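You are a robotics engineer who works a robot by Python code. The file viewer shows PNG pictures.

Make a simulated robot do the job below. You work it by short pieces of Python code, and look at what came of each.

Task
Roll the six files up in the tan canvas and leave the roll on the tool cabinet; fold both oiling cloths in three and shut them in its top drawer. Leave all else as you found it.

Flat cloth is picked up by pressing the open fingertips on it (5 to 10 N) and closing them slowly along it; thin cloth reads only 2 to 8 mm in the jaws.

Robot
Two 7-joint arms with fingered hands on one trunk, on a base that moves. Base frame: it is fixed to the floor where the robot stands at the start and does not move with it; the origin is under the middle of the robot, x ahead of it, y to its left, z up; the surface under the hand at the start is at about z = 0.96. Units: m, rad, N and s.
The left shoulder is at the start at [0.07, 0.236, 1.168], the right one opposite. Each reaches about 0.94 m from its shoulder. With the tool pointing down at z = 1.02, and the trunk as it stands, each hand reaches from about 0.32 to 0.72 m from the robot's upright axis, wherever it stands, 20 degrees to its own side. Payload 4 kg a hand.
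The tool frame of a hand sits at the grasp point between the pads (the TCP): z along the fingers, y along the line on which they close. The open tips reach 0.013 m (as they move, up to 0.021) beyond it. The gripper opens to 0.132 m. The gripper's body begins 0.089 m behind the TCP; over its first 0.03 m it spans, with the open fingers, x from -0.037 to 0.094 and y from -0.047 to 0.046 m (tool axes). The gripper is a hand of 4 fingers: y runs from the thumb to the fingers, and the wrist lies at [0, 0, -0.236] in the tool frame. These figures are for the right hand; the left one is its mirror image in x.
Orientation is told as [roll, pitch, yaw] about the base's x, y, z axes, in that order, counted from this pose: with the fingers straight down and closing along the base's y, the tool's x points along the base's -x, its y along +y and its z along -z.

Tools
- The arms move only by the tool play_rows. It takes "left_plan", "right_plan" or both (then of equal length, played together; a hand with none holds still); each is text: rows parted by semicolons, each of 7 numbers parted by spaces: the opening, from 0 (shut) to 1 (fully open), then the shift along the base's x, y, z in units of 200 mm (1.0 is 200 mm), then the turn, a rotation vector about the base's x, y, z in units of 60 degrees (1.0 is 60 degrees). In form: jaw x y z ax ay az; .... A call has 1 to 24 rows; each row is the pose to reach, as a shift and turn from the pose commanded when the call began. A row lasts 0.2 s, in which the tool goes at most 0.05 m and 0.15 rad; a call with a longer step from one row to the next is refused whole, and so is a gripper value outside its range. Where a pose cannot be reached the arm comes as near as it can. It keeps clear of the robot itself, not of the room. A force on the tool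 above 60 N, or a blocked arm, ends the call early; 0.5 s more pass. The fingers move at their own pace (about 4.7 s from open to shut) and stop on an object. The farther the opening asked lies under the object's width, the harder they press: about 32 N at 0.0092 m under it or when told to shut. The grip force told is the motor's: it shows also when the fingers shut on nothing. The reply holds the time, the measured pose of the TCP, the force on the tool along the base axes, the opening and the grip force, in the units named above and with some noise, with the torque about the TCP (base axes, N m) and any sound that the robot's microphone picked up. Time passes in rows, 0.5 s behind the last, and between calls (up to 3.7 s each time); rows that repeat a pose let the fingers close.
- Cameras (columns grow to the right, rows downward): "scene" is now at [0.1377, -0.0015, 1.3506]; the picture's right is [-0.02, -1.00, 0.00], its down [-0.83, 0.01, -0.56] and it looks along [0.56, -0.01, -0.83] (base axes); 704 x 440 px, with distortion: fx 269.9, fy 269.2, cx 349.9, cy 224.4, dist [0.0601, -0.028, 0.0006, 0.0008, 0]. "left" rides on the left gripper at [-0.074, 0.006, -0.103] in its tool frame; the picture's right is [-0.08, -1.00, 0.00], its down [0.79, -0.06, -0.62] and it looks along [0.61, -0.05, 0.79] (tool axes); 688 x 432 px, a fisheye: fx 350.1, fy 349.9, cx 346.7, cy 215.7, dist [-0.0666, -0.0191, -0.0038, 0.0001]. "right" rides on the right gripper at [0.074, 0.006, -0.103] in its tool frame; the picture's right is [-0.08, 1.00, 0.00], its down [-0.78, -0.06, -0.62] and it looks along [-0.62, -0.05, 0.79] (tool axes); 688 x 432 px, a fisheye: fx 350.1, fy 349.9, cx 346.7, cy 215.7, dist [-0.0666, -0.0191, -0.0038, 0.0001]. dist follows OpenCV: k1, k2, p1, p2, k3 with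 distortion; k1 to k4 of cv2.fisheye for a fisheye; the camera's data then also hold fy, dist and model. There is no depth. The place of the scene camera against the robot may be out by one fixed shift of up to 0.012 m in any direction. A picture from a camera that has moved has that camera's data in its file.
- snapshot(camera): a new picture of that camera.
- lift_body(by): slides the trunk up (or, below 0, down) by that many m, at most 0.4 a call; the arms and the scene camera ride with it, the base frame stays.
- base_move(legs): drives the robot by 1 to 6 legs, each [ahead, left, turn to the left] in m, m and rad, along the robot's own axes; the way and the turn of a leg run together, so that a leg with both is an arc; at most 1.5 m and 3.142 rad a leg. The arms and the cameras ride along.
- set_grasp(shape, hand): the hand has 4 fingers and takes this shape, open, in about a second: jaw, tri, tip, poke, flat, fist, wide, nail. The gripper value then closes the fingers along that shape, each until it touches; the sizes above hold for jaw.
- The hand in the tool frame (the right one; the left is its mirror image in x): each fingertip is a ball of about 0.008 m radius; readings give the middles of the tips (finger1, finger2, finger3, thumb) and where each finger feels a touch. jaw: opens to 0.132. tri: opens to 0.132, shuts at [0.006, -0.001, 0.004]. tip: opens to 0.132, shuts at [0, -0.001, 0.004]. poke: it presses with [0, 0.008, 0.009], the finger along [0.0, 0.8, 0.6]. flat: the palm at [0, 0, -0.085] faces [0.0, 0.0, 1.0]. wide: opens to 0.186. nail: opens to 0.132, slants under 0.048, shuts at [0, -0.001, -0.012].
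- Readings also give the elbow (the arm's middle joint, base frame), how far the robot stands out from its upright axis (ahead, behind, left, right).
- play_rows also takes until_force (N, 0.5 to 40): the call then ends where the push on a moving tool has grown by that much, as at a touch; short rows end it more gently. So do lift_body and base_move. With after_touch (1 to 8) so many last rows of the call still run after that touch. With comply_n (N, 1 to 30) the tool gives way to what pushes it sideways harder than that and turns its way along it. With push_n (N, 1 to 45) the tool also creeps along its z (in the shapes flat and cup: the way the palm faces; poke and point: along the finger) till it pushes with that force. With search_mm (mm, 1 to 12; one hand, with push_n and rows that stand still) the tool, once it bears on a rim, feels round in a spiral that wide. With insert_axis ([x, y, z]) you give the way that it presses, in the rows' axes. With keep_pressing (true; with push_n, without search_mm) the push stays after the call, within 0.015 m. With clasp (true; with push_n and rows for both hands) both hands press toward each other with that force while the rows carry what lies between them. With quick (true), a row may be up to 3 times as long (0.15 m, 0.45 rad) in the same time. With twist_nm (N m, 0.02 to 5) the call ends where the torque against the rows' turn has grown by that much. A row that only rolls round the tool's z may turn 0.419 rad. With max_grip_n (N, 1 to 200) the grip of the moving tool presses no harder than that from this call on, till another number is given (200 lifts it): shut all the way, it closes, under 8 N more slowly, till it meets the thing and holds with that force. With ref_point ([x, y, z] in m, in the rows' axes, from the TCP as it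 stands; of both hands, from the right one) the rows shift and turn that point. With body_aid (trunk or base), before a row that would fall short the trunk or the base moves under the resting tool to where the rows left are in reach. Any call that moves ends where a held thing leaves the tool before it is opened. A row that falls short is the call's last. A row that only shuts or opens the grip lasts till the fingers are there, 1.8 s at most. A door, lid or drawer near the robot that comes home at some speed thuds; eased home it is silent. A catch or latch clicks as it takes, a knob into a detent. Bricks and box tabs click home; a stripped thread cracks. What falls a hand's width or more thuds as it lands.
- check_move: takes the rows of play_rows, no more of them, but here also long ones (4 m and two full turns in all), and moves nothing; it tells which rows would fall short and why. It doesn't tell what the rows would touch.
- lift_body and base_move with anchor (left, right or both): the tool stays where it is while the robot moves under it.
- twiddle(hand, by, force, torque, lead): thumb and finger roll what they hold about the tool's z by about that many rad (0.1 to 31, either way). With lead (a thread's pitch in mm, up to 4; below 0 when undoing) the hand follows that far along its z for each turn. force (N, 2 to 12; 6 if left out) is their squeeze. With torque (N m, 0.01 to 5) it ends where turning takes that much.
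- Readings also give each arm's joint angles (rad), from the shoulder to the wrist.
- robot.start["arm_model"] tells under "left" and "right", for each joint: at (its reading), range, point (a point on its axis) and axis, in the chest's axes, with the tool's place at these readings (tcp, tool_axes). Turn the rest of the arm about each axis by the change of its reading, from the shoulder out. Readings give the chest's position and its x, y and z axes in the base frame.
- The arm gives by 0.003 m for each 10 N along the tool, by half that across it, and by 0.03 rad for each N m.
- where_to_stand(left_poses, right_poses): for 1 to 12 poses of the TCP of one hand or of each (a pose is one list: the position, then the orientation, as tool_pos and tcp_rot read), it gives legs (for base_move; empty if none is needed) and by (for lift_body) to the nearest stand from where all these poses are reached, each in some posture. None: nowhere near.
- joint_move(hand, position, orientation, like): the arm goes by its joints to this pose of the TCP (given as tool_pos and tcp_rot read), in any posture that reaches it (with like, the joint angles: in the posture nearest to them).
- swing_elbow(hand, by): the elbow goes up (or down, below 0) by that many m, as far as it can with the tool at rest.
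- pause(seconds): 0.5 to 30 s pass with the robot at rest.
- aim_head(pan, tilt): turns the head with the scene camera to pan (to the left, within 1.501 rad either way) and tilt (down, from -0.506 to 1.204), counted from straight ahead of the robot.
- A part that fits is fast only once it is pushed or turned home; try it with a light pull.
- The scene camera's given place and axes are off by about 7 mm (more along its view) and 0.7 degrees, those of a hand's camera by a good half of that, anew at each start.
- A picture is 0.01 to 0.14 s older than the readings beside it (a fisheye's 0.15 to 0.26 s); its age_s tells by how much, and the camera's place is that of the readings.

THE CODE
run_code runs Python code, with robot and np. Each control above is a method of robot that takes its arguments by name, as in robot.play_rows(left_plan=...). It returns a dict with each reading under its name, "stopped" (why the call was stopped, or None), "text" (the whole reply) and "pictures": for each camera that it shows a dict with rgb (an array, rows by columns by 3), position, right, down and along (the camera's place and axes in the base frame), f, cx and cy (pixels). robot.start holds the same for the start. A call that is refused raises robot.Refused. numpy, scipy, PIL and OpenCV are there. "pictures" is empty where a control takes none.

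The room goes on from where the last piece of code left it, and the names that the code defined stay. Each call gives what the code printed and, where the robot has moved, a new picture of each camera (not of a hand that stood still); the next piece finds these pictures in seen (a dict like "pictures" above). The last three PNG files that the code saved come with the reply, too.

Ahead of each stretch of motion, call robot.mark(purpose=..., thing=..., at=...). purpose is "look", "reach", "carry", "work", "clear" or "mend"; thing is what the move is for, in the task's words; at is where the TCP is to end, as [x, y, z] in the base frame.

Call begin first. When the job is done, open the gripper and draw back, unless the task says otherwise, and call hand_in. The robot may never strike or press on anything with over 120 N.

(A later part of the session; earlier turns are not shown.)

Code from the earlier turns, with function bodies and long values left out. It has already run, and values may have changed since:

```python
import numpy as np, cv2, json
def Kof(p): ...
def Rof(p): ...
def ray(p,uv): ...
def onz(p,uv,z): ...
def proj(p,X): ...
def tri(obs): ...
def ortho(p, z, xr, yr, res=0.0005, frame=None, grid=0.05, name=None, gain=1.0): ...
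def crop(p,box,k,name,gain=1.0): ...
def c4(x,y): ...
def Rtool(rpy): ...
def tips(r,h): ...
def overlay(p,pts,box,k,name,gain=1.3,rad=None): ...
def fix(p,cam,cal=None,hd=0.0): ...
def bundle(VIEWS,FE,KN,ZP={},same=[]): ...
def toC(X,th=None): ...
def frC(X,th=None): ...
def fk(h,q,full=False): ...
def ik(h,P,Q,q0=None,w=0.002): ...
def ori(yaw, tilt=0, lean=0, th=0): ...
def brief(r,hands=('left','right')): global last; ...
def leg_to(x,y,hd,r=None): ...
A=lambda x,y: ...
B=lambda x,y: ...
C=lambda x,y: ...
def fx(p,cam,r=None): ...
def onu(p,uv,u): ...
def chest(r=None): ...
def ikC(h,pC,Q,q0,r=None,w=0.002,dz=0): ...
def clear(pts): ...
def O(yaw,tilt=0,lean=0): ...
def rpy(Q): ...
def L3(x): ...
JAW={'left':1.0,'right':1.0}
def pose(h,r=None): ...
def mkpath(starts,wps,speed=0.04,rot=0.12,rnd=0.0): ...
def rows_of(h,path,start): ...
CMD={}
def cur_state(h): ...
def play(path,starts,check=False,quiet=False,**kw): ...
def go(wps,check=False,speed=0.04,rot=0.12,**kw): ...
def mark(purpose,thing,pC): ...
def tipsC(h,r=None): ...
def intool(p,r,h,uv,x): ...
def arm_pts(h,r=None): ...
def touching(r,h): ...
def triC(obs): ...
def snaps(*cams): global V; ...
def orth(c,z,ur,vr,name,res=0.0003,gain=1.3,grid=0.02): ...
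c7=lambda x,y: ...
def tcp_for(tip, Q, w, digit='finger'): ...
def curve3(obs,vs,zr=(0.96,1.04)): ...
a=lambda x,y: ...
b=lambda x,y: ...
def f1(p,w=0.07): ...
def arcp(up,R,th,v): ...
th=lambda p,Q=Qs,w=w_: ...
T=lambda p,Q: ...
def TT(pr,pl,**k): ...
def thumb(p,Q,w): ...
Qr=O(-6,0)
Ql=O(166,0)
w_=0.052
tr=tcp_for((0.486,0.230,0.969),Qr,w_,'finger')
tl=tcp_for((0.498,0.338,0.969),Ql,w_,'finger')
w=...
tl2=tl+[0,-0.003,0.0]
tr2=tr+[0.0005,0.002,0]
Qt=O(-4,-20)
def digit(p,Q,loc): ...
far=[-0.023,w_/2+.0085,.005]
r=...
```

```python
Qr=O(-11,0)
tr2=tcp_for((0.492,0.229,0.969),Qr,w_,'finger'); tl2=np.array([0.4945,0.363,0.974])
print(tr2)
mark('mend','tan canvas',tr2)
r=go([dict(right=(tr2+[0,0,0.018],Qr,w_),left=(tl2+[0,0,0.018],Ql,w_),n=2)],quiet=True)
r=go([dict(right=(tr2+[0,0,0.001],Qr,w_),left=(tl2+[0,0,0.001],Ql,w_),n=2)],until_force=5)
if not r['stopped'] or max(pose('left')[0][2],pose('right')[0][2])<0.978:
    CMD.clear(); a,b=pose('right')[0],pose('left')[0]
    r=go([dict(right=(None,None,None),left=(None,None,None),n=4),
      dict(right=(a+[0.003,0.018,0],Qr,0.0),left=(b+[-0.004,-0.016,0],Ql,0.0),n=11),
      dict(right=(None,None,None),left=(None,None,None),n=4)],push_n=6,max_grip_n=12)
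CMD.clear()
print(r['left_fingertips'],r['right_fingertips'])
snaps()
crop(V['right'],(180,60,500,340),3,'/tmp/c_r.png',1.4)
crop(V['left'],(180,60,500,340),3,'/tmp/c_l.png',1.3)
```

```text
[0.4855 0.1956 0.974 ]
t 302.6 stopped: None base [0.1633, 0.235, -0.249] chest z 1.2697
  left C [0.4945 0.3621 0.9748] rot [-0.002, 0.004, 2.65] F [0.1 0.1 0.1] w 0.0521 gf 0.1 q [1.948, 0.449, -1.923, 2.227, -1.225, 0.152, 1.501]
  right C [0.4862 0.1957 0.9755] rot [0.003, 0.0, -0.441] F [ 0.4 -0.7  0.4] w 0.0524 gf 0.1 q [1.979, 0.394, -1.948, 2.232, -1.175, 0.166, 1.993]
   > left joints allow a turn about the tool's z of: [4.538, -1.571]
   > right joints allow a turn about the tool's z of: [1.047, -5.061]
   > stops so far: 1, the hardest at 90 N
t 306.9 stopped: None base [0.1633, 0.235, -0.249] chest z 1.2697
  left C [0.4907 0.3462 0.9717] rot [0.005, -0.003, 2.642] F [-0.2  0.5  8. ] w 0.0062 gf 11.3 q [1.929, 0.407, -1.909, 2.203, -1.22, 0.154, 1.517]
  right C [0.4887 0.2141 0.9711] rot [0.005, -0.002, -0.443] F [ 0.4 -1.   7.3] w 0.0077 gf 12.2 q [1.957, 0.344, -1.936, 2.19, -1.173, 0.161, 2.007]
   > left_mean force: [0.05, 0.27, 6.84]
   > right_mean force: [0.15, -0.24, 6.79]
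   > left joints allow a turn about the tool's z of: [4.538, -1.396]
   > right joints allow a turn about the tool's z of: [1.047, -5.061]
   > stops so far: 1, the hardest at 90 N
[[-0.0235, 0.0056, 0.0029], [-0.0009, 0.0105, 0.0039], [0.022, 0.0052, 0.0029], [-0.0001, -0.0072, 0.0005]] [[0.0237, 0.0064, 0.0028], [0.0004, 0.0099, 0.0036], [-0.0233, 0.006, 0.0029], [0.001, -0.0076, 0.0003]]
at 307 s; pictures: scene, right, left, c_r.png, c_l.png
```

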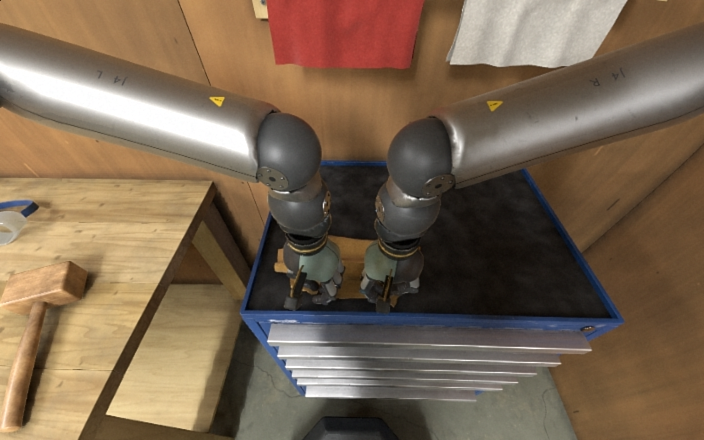

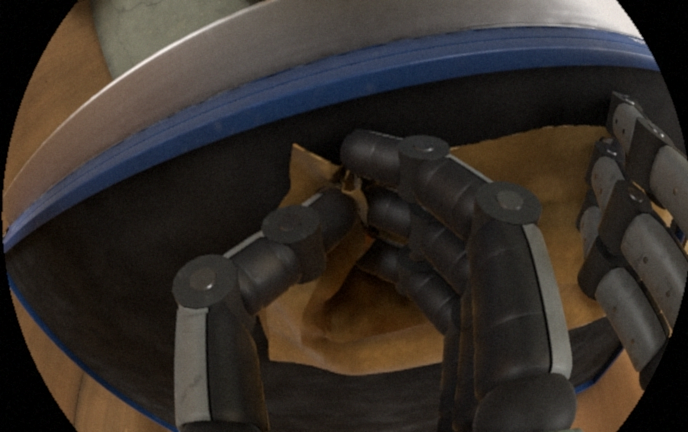

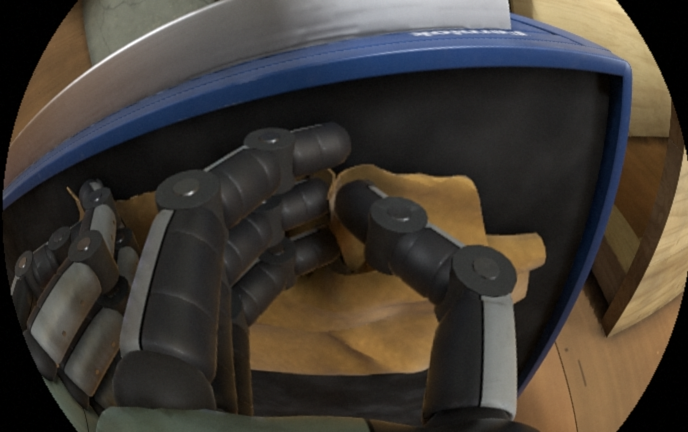

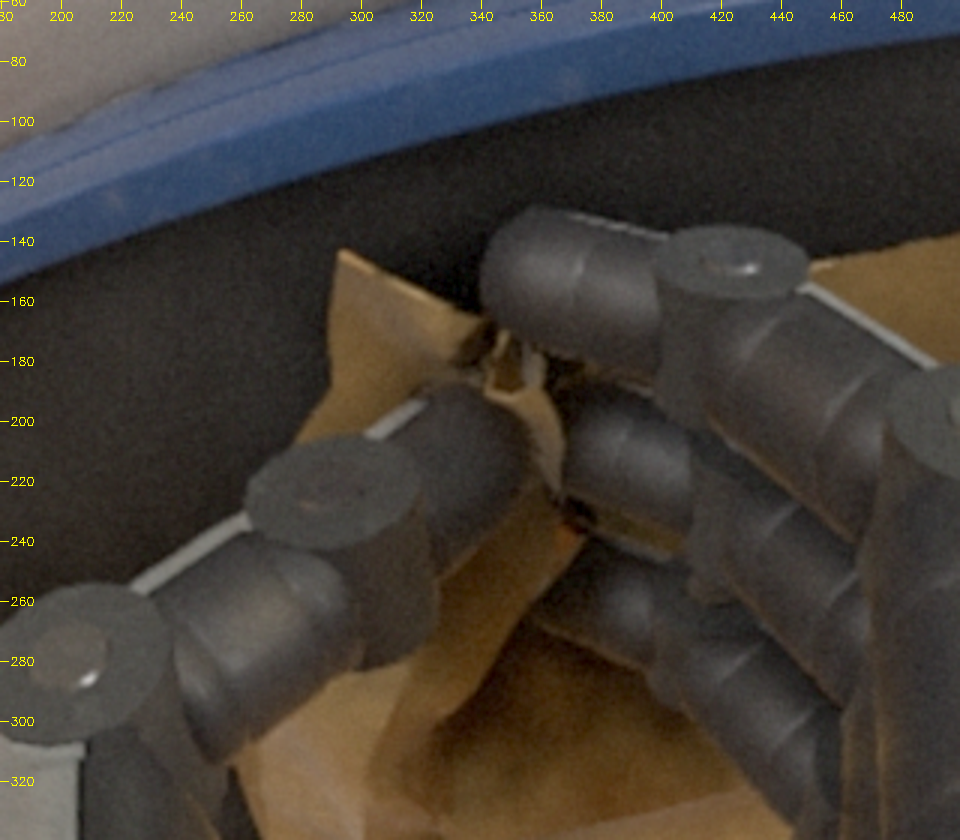

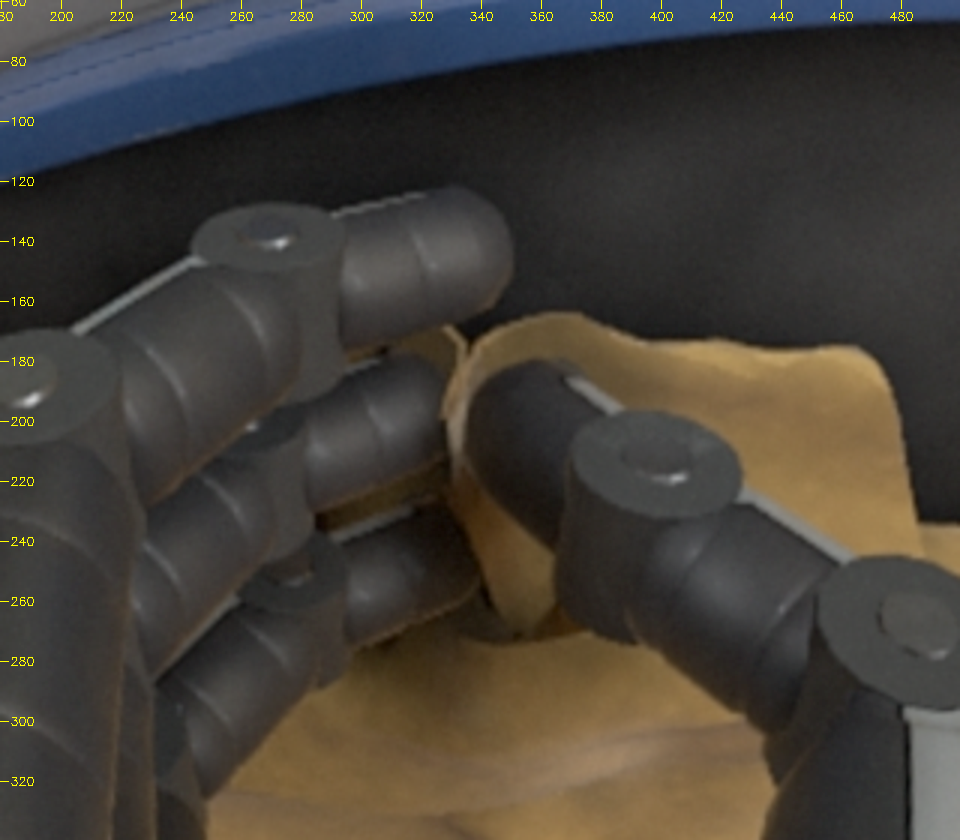

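```python
mark('mend','tan canvas',(0.49,0.214,1.02))
r=go([dict(right=((0.492,0.214,0.99),O(-9,0),0.0),left=((0.494,0.346,0.99),O(169,0),0.0),n=3),
      dict(right=((0.498,0.214,1.03),O(-5,0),0.0),left=((0.503,0.346,1.03),O(173,0),0.0),n=4)])
print(r['left_fingertips'],r['right_fingertips'])
snaps()
crop(V['right'],(150,20,550,380),2,'/tmp/c_r.png',1.4)
crop(V['left'],(150,20,550,380),2,'/tmp/c_l.png',1.3)
crop(V['scene'],(255,215,435,335),6,'/tmp/c_s.png',1.2)
```

```text
t 308.9 stopped: None base [0.1633, 0.235, -0.249] chest z 1.2696
  left C [0.5036 0.3463 1.0278] rot [-0.002, -0.002, 2.766] F [ 0.2  0.3 -0.1] w 0.0 gf 11.8 q [2.079, 0.415, -1.887, 2.185, -1.223, 0.318, 1.623]
  right C [0.4986 0.2141 1.0281] rot [-0.002, 0.002, -0.343] F [ 0.2 -0.6 -0.2] w 0.0012 gf 12.0 q [2.065, 0.37, -1.859, 2.169, -1.227, 0.321, 1.885]
   > left joints allow a turn about the tool's z of: [4.712, -1.396]
   > right joints allow a turn about the tool's z of: [1.047, -5.061]
   > stops so far: 1, the hardest at 90 N
[[-0.0222, 0.0011, 0.0031], [-0.0002, 0.0123, 0.006], [0.0228, 0.0014, 0.0024], [-0.0006, -0.0047, 0.0026]] [[0.0227, 0.0038, 0.0035], [-0.0004, 0.0101, 0.0059], [-0.0228, 0.0027, 0.0029], [-0.0006, -0.0063, 0.001]]
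at 309 s; pictures: scene, right, left, c_r.png, c_l.png, c_s.png
```

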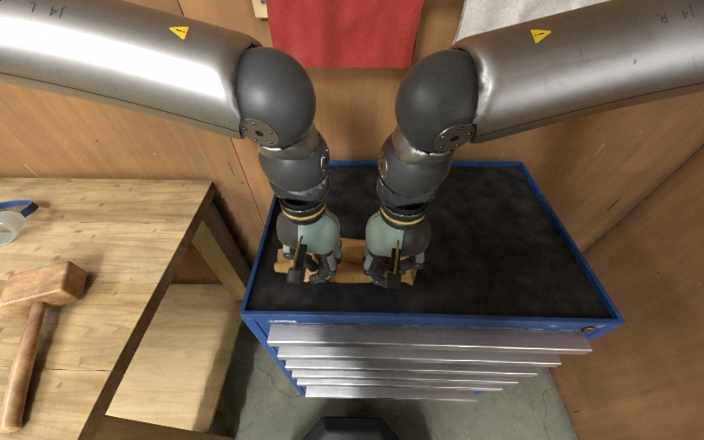

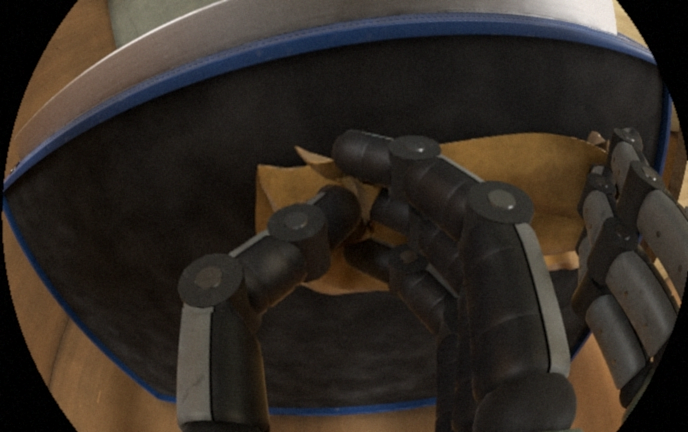

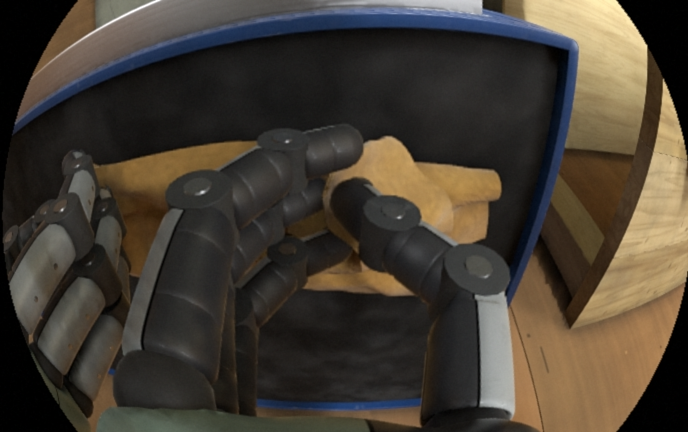

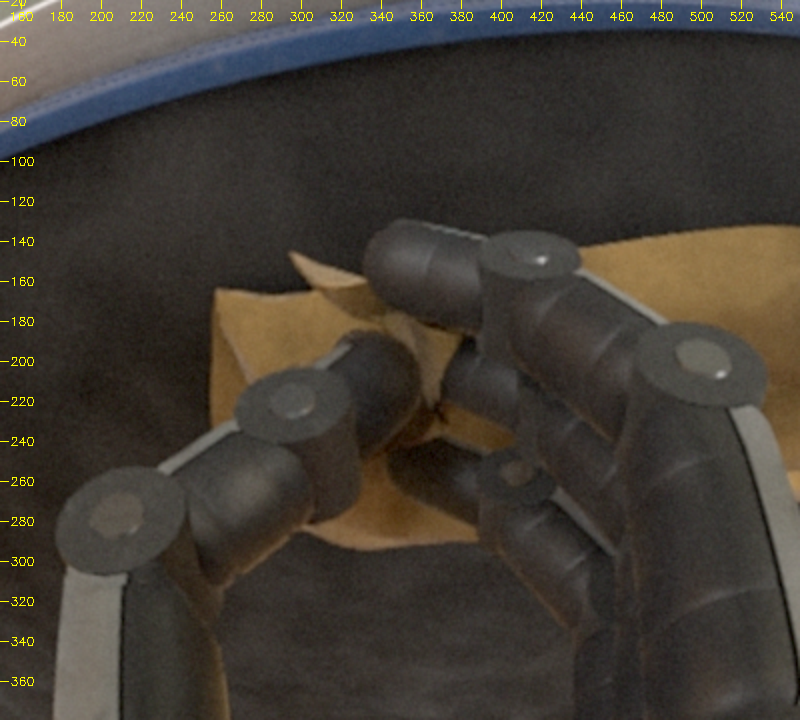

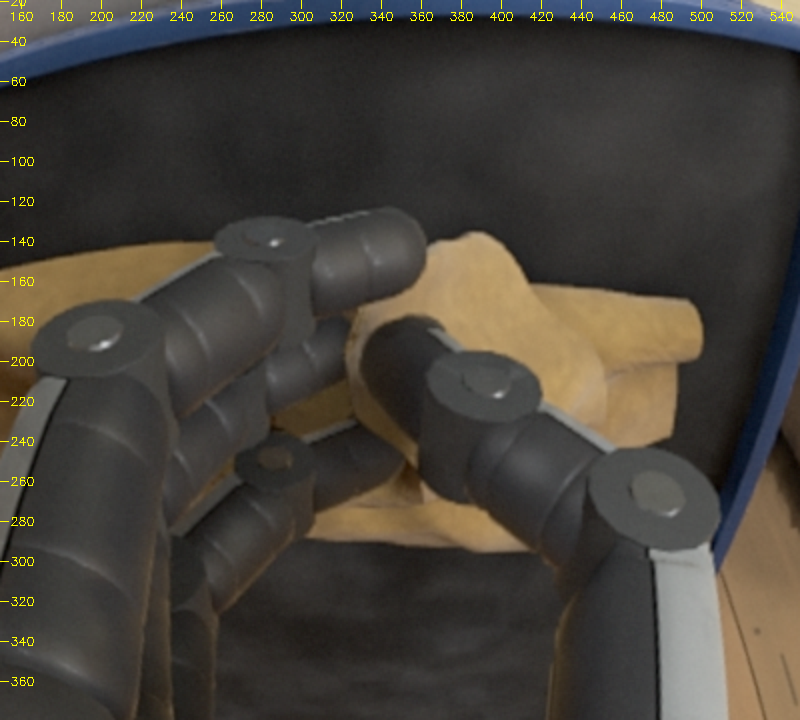

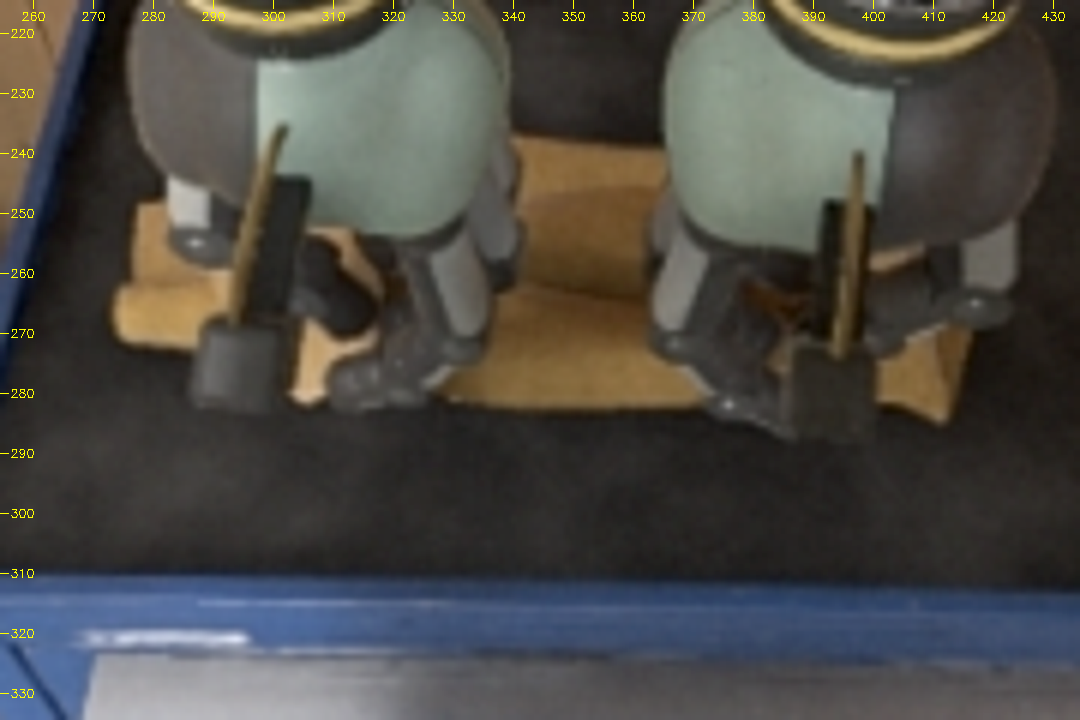

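```python
mark('mend','tan canvas',(0.625,0.214,1.11))
r=go([dict(right=((0.525,0.214,1.075),O(-3,0),0.0),left=((0.535,0.346,1.075),O(176,0),0.0),s=0.02),
      dict(right=((0.572,0.214,1.105),O(0,4),0.0),left=((0.587,0.346,1.105),O(178,4),0.0),s=0.02),
      dict(right=((0.635,0.214,1.108),O(0,10),0.0),left=((0.652,0.346,1.108),O(178,10),0.0),s=0.02)])
print(r['left_fingertips'],r['right_fingertips'])
snaps()
crop(V['right'],(150,0,600,330),2,'/tmp/c_r.png',1.4)
crop(V['left'],(100,0,550,330),2,'/tmp/c_l.png',1.3)
crop(V['scene'],(255,175,435,305),6,'/tmp/c_s.png',1.2)
```

```text
t 311.9 stopped: None base [0.1633, 0.235, -0.249] chest z 1.2703
  left C [0.6523 0.3464 1.1054] rot [-0.012, 0.176, 2.857] F [0.2 0.  0.3] w 0.0 gf 12.1 q [2.229, 0.319, -2.011, 1.772, -1.211, 0.386, 1.386]
  right C [0.6352 0.2137 1.1056] rot [-0.005, -0.178, -0.251] F [ 0.2 -0.9 -0.1] w 0.0 gf 11.7 q [2.241, 0.293, -1.99, 1.815, -1.204, 0.387, 1.494]
   > left joints allow a turn about the tool's z of: [4.538, -1.571]
   > right joints allow a turn about the tool's z of: [1.571, -4.712]
   > stops so far: 1, the hardest at 90 N
[[-0.0234, 0.0004, 0.0014], [0.0002, 0.0125, 0.0068], [0.0235, 0.0002, 0.0033], [-0.0006, -0.0047, 0.0026]] [[0.0232, -0.0005, 0.0035], [0.0001, 0.0121, 0.0069], [-0.0229, -0.0008, 0.0034], [-0.0004, -0.0045, 0.0023]]
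at 312 s; pictures: scene, right, left, c_r.png, c_l.png, c_s.png
```

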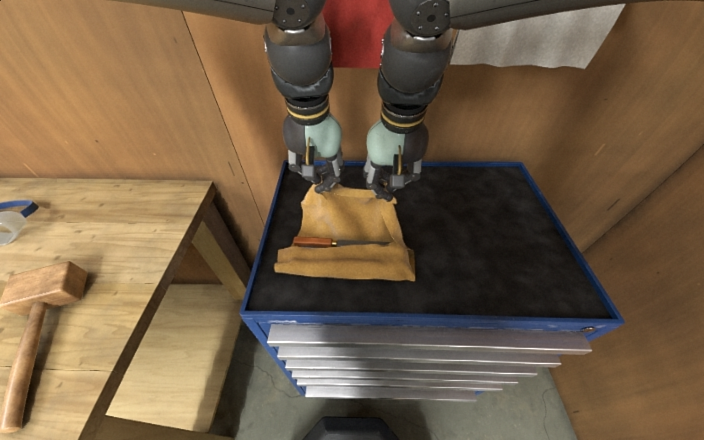

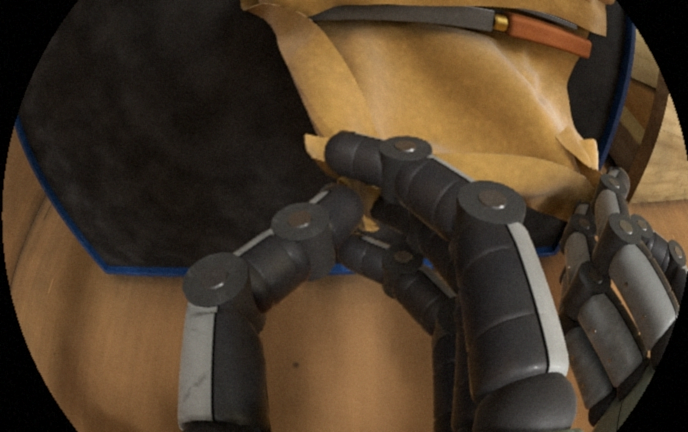

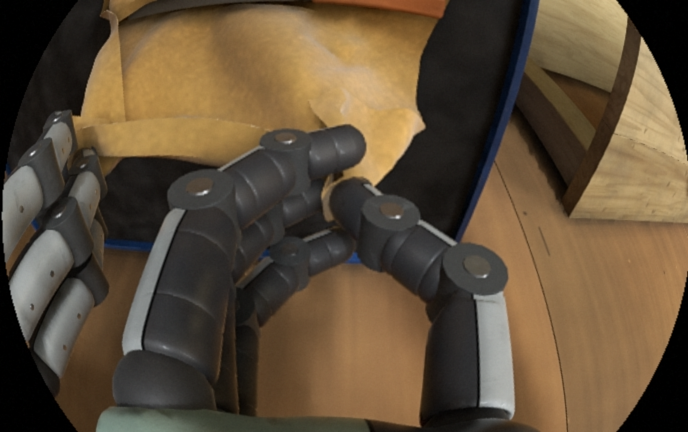

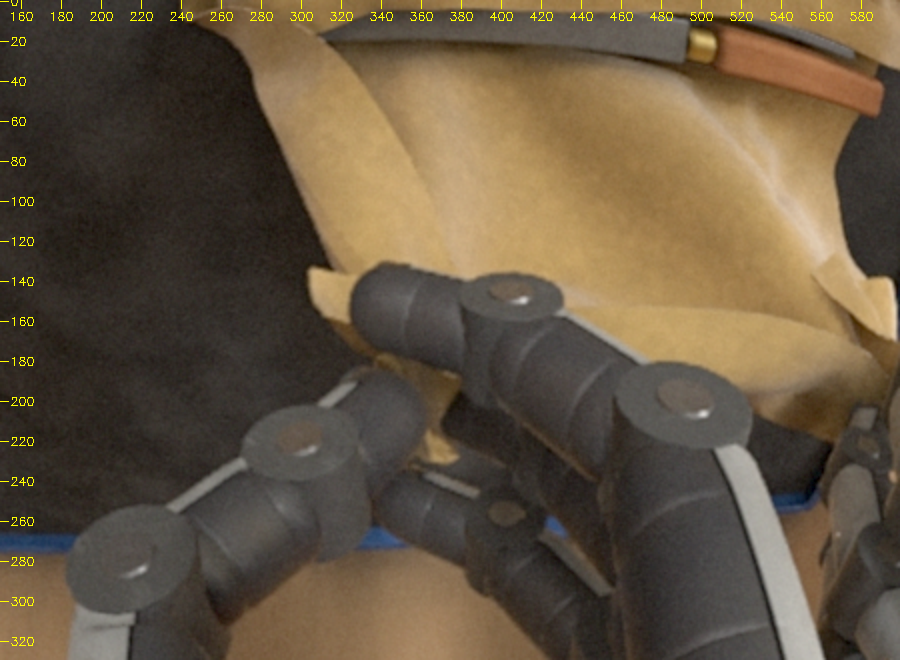

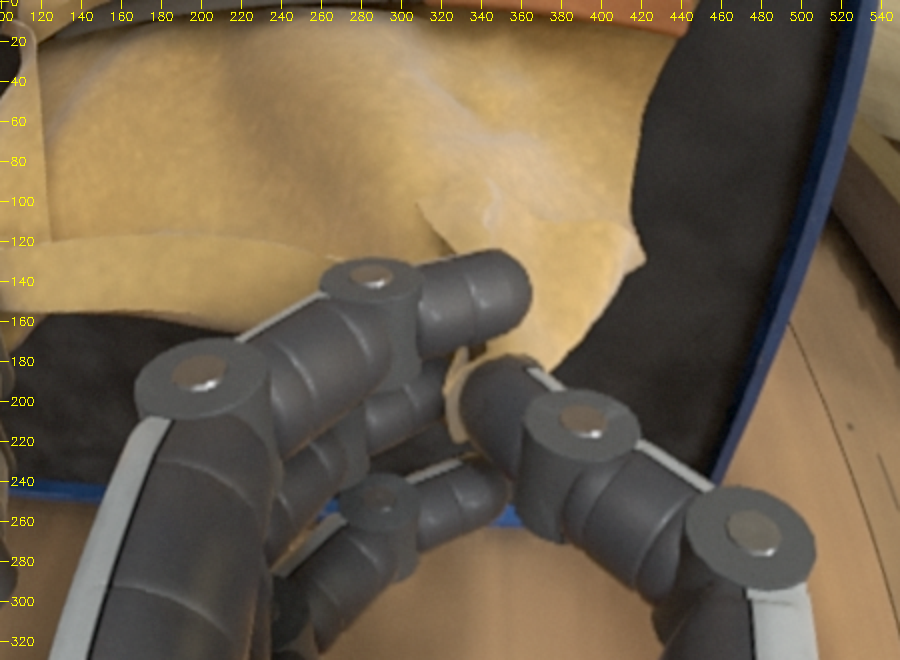

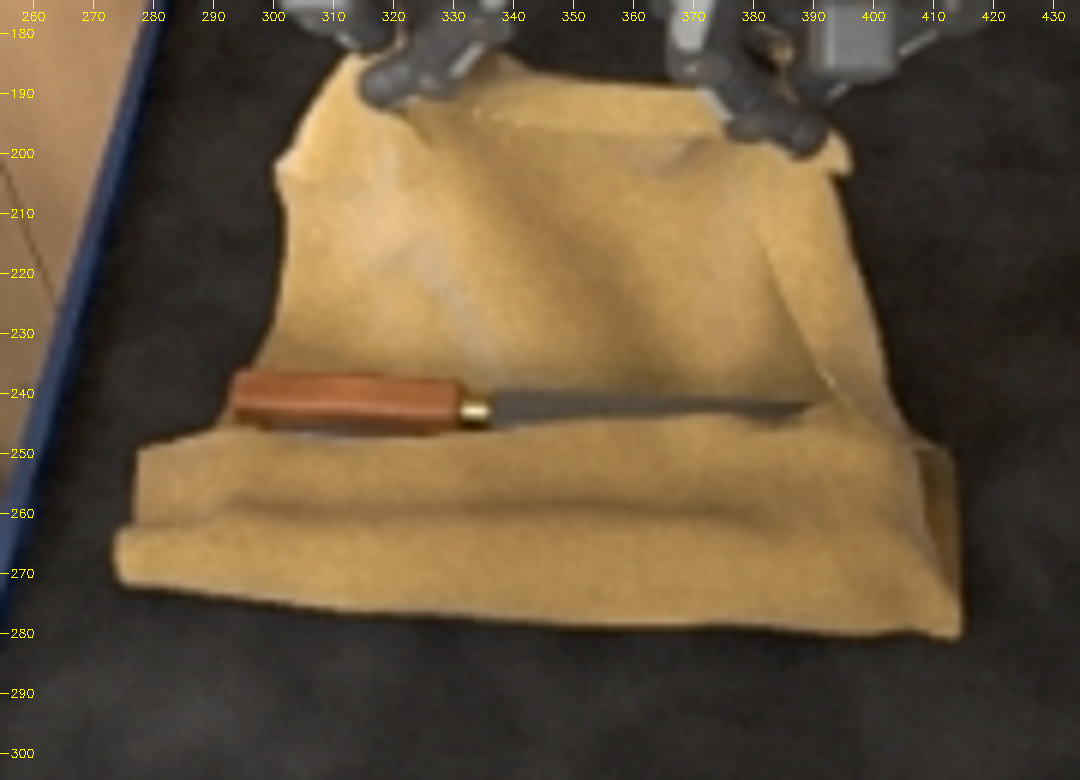

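```python
L_,R_,S_=V['left'],V['right'],V['scene']
print('near bottom',toC(onz(S_,[(275,272),(310,276.5),(350,278.5),(390,280),(414,281)],0.966)).round(3))
print('ridge contour',toC(onz(S_,[(295,259),(320,260),(350,259.5),(380,261)],0.992)).round(3))
print('flap edge',toC(onz(S_,[(278,249),(295,246),(320,247),(345,245),(372,244),(392,243),(408,250)],0.98)).round(3))
print('ferrule',triC([(S_,(334,243)),(R_,(501,23))]))
print('handle end',triC([(S_,(293.5,240)),(R_,(590,49)),(L_,(443,8))]))
print('blade',toC(onz(S_,[(340,241),(389,242)],0.968)).round(3))
Qr=O(0,25); Ql=O(180,25)
for h,Q,x in(('right',Qr,0.023),('left',Ql,-0.023)):
    print(h,toC(Q@np.array([x,0,0.003])).round(4))
    q0=np.array(last[h+'_joint angles'])
    for u,z in((0.555,1.015),(0.64,0.995)):
        q,e,er,pts=ikC(h,(u,0.214 if h=='right' else 0.346,z),Q,q0); print(np.round(q,2),round(e,4),round(clear(pts),3))
```

```text
near bottom [[0.529 0.434 0.966]
 [0.519 0.362 0.966]
 [0.516 0.282 0.966]
 [0.515 0.202 0.966]
 [0.514 0.155 0.966]]
ridge contour [[0.544 0.392 0.992]
 [0.542 0.342 0.992]
 [0.544 0.282 0.992]
 [0.542 0.223 0.992]]
flap edge [[0.576 0.435 0.98 ]
 [0.584 0.4   0.98 ]
 [0.582 0.347 0.98 ]
 [0.589 0.294 0.98 ]
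 [0.592 0.236 0.98 ]
 [0.596 0.193 0.98 ]
 [0.578 0.161 0.98 ]]
ferrule (array([0.5967, 0.3187, 0.977 ]), [0.0012, 0.0012])
handle end (array([0.6023, 0.4065, 0.9771]), [0.0003, 0.0004, 0.0007])
blade [[0.608 0.306 0.968]
 [0.607 0.197 0.968]]
right [-0.0196  0.     -0.0124]
[ 2.15  0.25 -2.02  2.29 -1.16 -0.16  1.98] 0.0 0.269
[ 2.06  0.27 -2.11  2.02 -1.07 -0.17  1.69] 0.0 0.188
left [-0.0196  0.     -0.0124]
[ 2.15  0.31 -2.03  2.32 -1.17 -0.18  1.95] 0.0 0.269
[ 2.06  0.32 -2.11  2.04 -1.08 -0.18  1.66] 0.0 0.188
at 312 s; pictures: none, as the robot has not moved
```

```python
acc={}
for c in('scene','right','left'):
    acc[c]=np.mean([robot.snapshot(camera=c)['pictures'][c]['rgb'].astype(float) for _ in range(4)],0)
    V[c]=dict(V[c],rgb=acc[c].round().astype(np.uint8))
crop(V['right'],(420,0,630,90),5,'/tmp/c_r.png',1.3)
crop(V['scene'],(268,228,348,280),12,'/tmp/c_s.png',1.2)
crop(V['right'],(230,0,440,60),5,'/tmp/c_r2.png',1.3)
```

```text
at 312 s; pictures: c_r.png, c_s.png, c_r2.png
```

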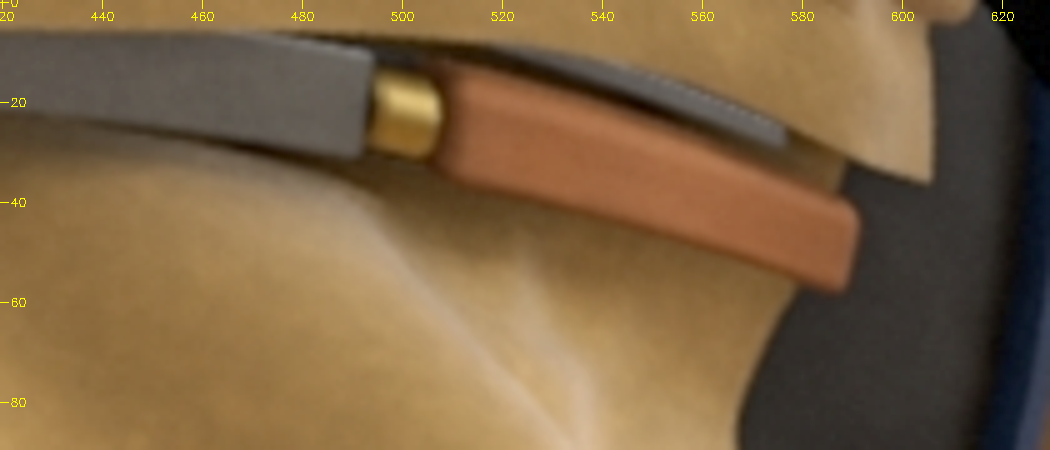

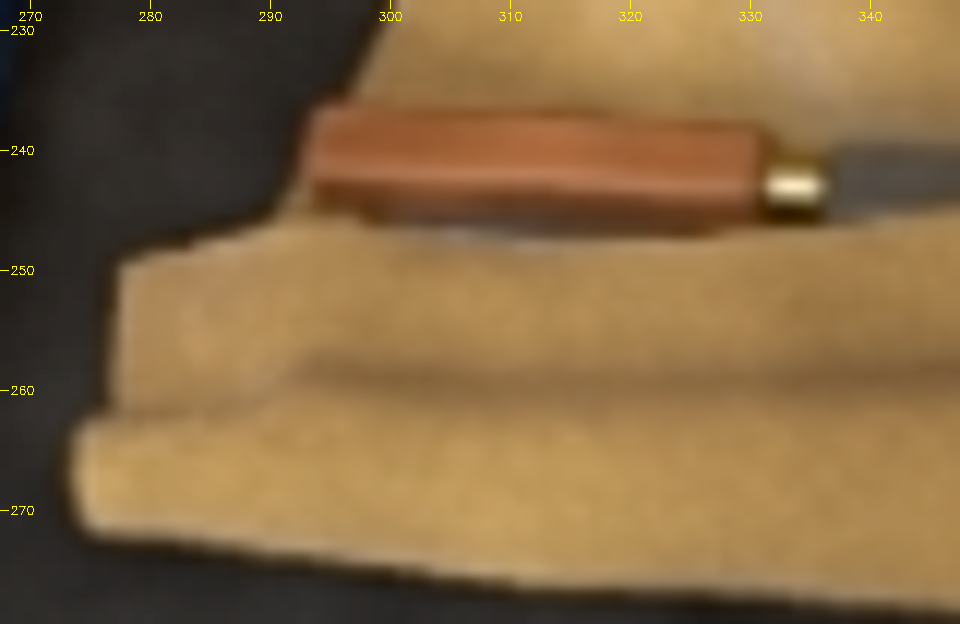

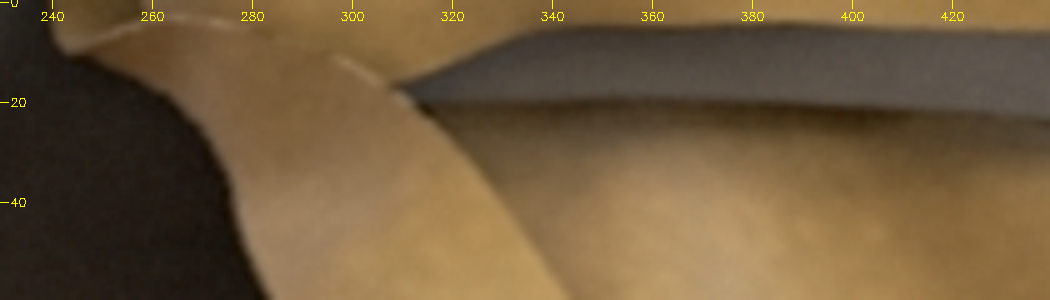

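```python
mark('work','files in the canvas roll',(0.605,0.232,1.14))
r=go([dict(right=((0.612,0.226,1.125),O(0,6),0.0),left=((0.622,0.358,1.125),O(180,6),0.0),n=3),
      dict(right=((0.600,0.232,1.142),O(0,4),0.0),left=((0.606,0.364,1.142),O(180,4),0.0),n=3)])
print(r['left_fingertips'],r['right_fingertips'])
snaps()
crop(V['right'],(150,0,640,260),2,'/tmp/c_r.png',1.4)
crop(V['left'],(60,0,550,260),2,'/tmp/c_l.png',1.3)
crop(V['scene'],(255,175,435,305),6,'/tmp/c_s.png',1.2)
```

```text
t 313.6 stopped: None base [0.1633, 0.235, -0.249] chest z 1.2696
  left C [0.6055 0.3645 1.139 ] rot [-0.002, 0.072, 2.895] F [ 0.2 -0.3 -0.3] w 0.0 gf 11.5 q [2.344, 0.374, -2.025, 1.85, -1.229, 0.572, 1.428]
  right C [0.6    0.232  1.1393] rot [-0.005, -0.075, -0.253] F [ 0.1 -0.6 -0.3] w 0.0 gf 11.3 q [2.335, 0.244, -1.99, 1.794, -1.199, 0.595, 1.522]
   > left joints allow a turn about the tool's z of: [4.538, -1.571]
   > right joints allow a turn about the tool's z of: [1.571, -4.712]
   > stops so far: 1, the hardest at 90 N
[[-0.0234, 0.0004, 0.0014], [0.0002, 0.0125, 0.0068], [0.0235, 0.0002, 0.0033], [-0.0006, -0.0047, 0.0026]] [[0.0232, -0.0005, 0.0035], [0.0001, 0.0121, 0.0069], [-0.0229, -0.0008, 0.0034], [-0.0004, -0.0045, 0.0023]]
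at 314 s; pictures: scene, right, left, c_r.png, c_l.png, c_s.png
```

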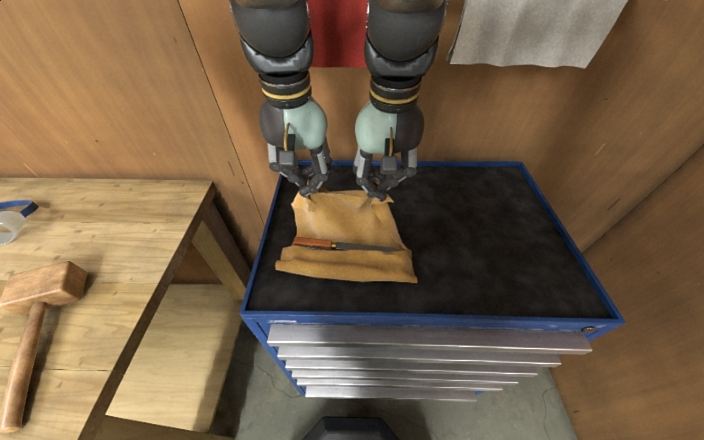

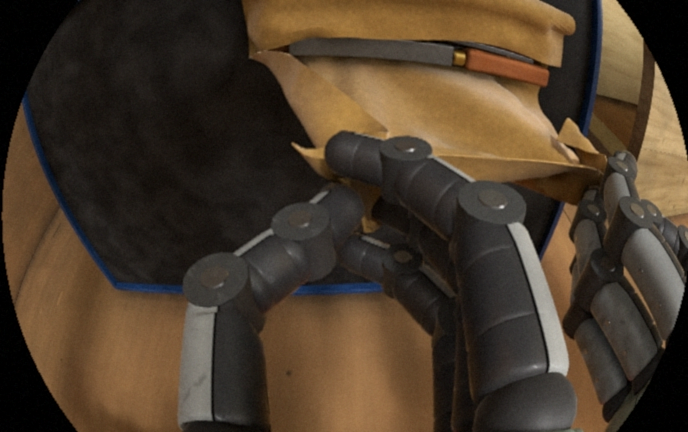

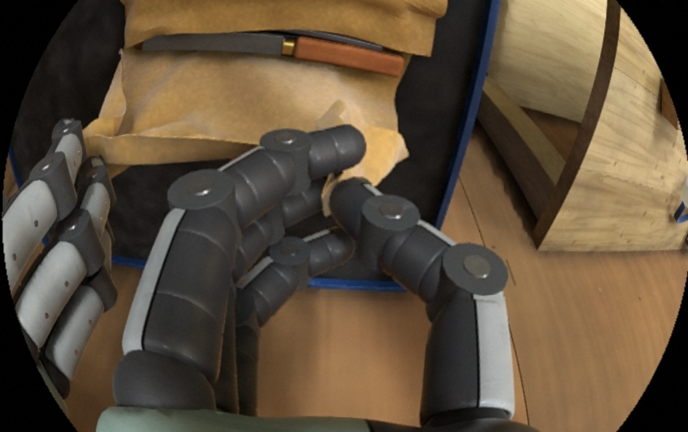

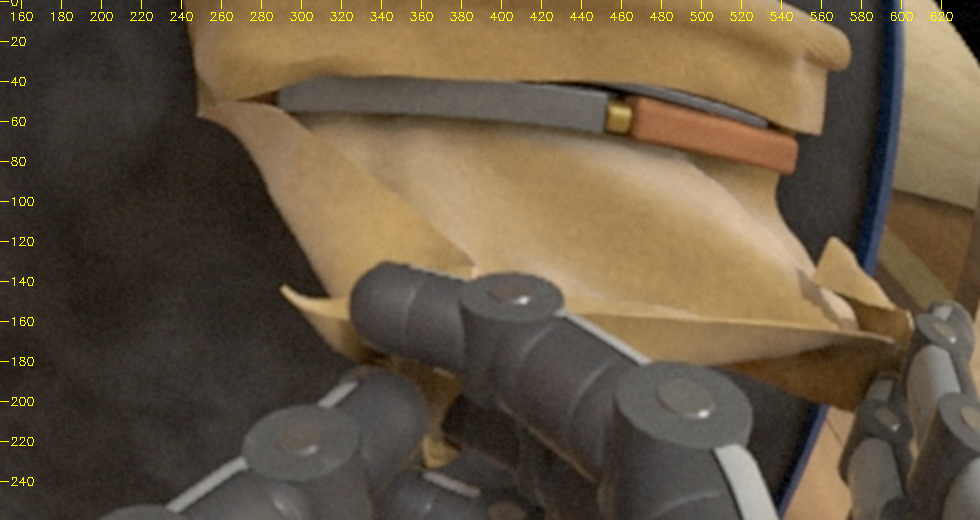

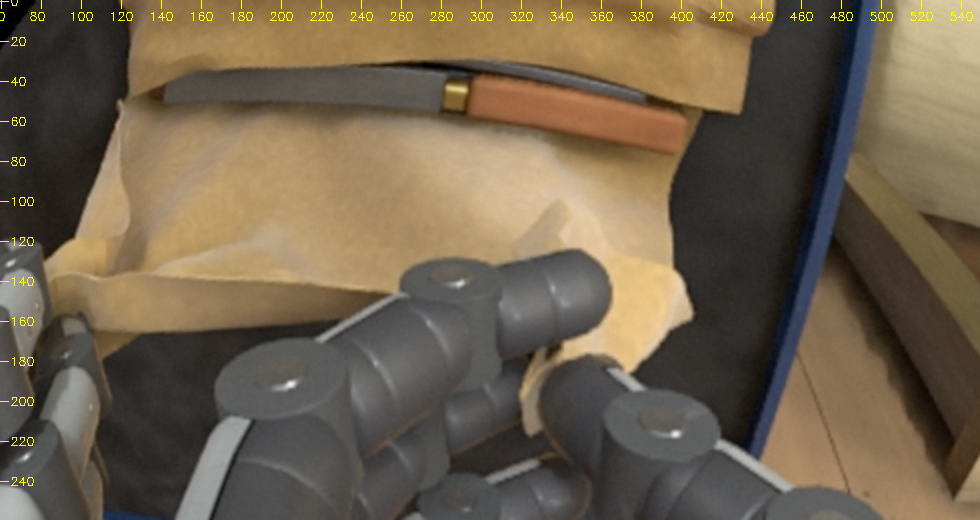

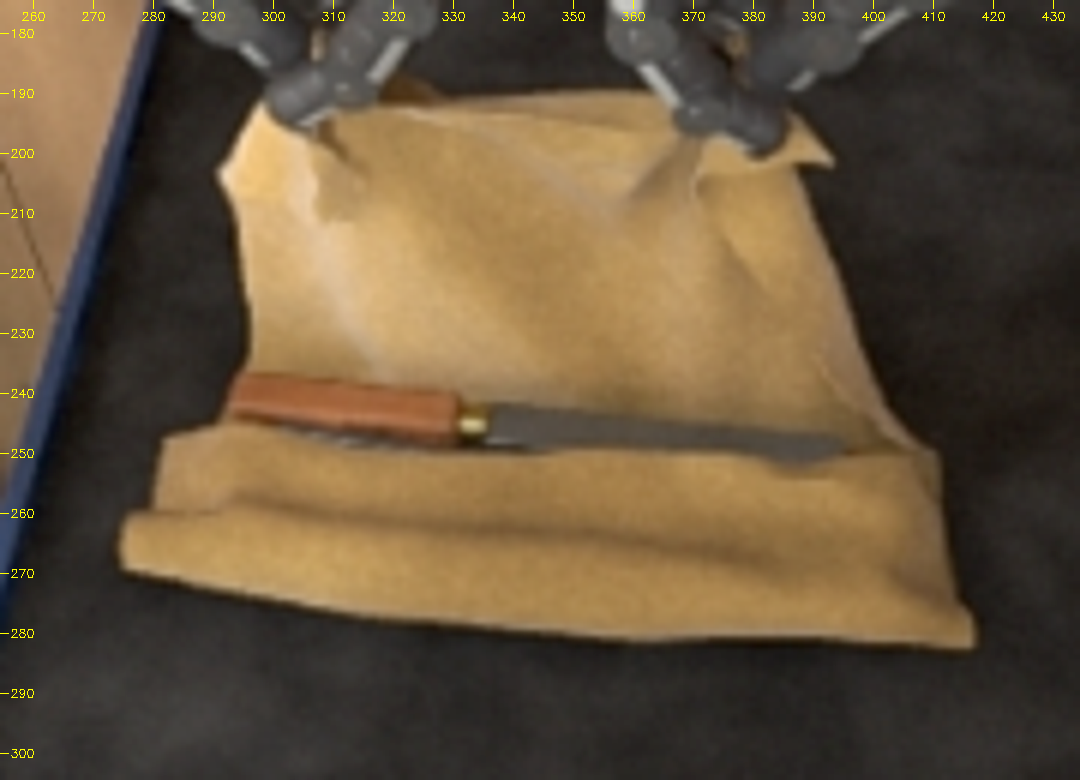

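```python
snaps('scene','left','right')
from PIL import Image
for c in ('scene','left','right'):
    im=Image.fromarray(V[c]['rgb']); im=im.resize((im.width*2,im.height*2),Image.LANCZOS); im.save(f'/tmp/{c}_now.png')
print(pose('left'),pose('right'))
print(JAW,CMD)
```

```text
(array([0.6055, 0.3645, 1.139 ]), array([[ 0.9672, -0.244 ,  0.0702],
       [-0.2435, -0.9698, -0.0156],
       [ 0.0719, -0.002 , -0.9974]])) (array([0.6   , 0.232 , 1.1393]), array([[-0.9654,  0.2507,  0.0713],
       [ 0.2496,  0.9681, -0.0236],
       [-0.0749, -0.005 , -0.9972]]))
{'left': 0.0, 'right': 0.0} {'left': (array([0.606, 0.364, 1.142]), array([[ 0.9665, -0.2475,  0.0676],
       [-0.2469, -0.9689, -0.0173],
       [ 0.0698, -0.    , -0.9976]])), 'right': (array([0.6  , 0.232, 1.142]), array([[-0.9665,  0.2475,  0.0676],
       [ 0.2469,  0.9689, -0.0173],
       [-0.0698,  0.    , -0.9976]]))}
at 314 s; pictures: scene_now.png, left_now.png, right_now.png
```

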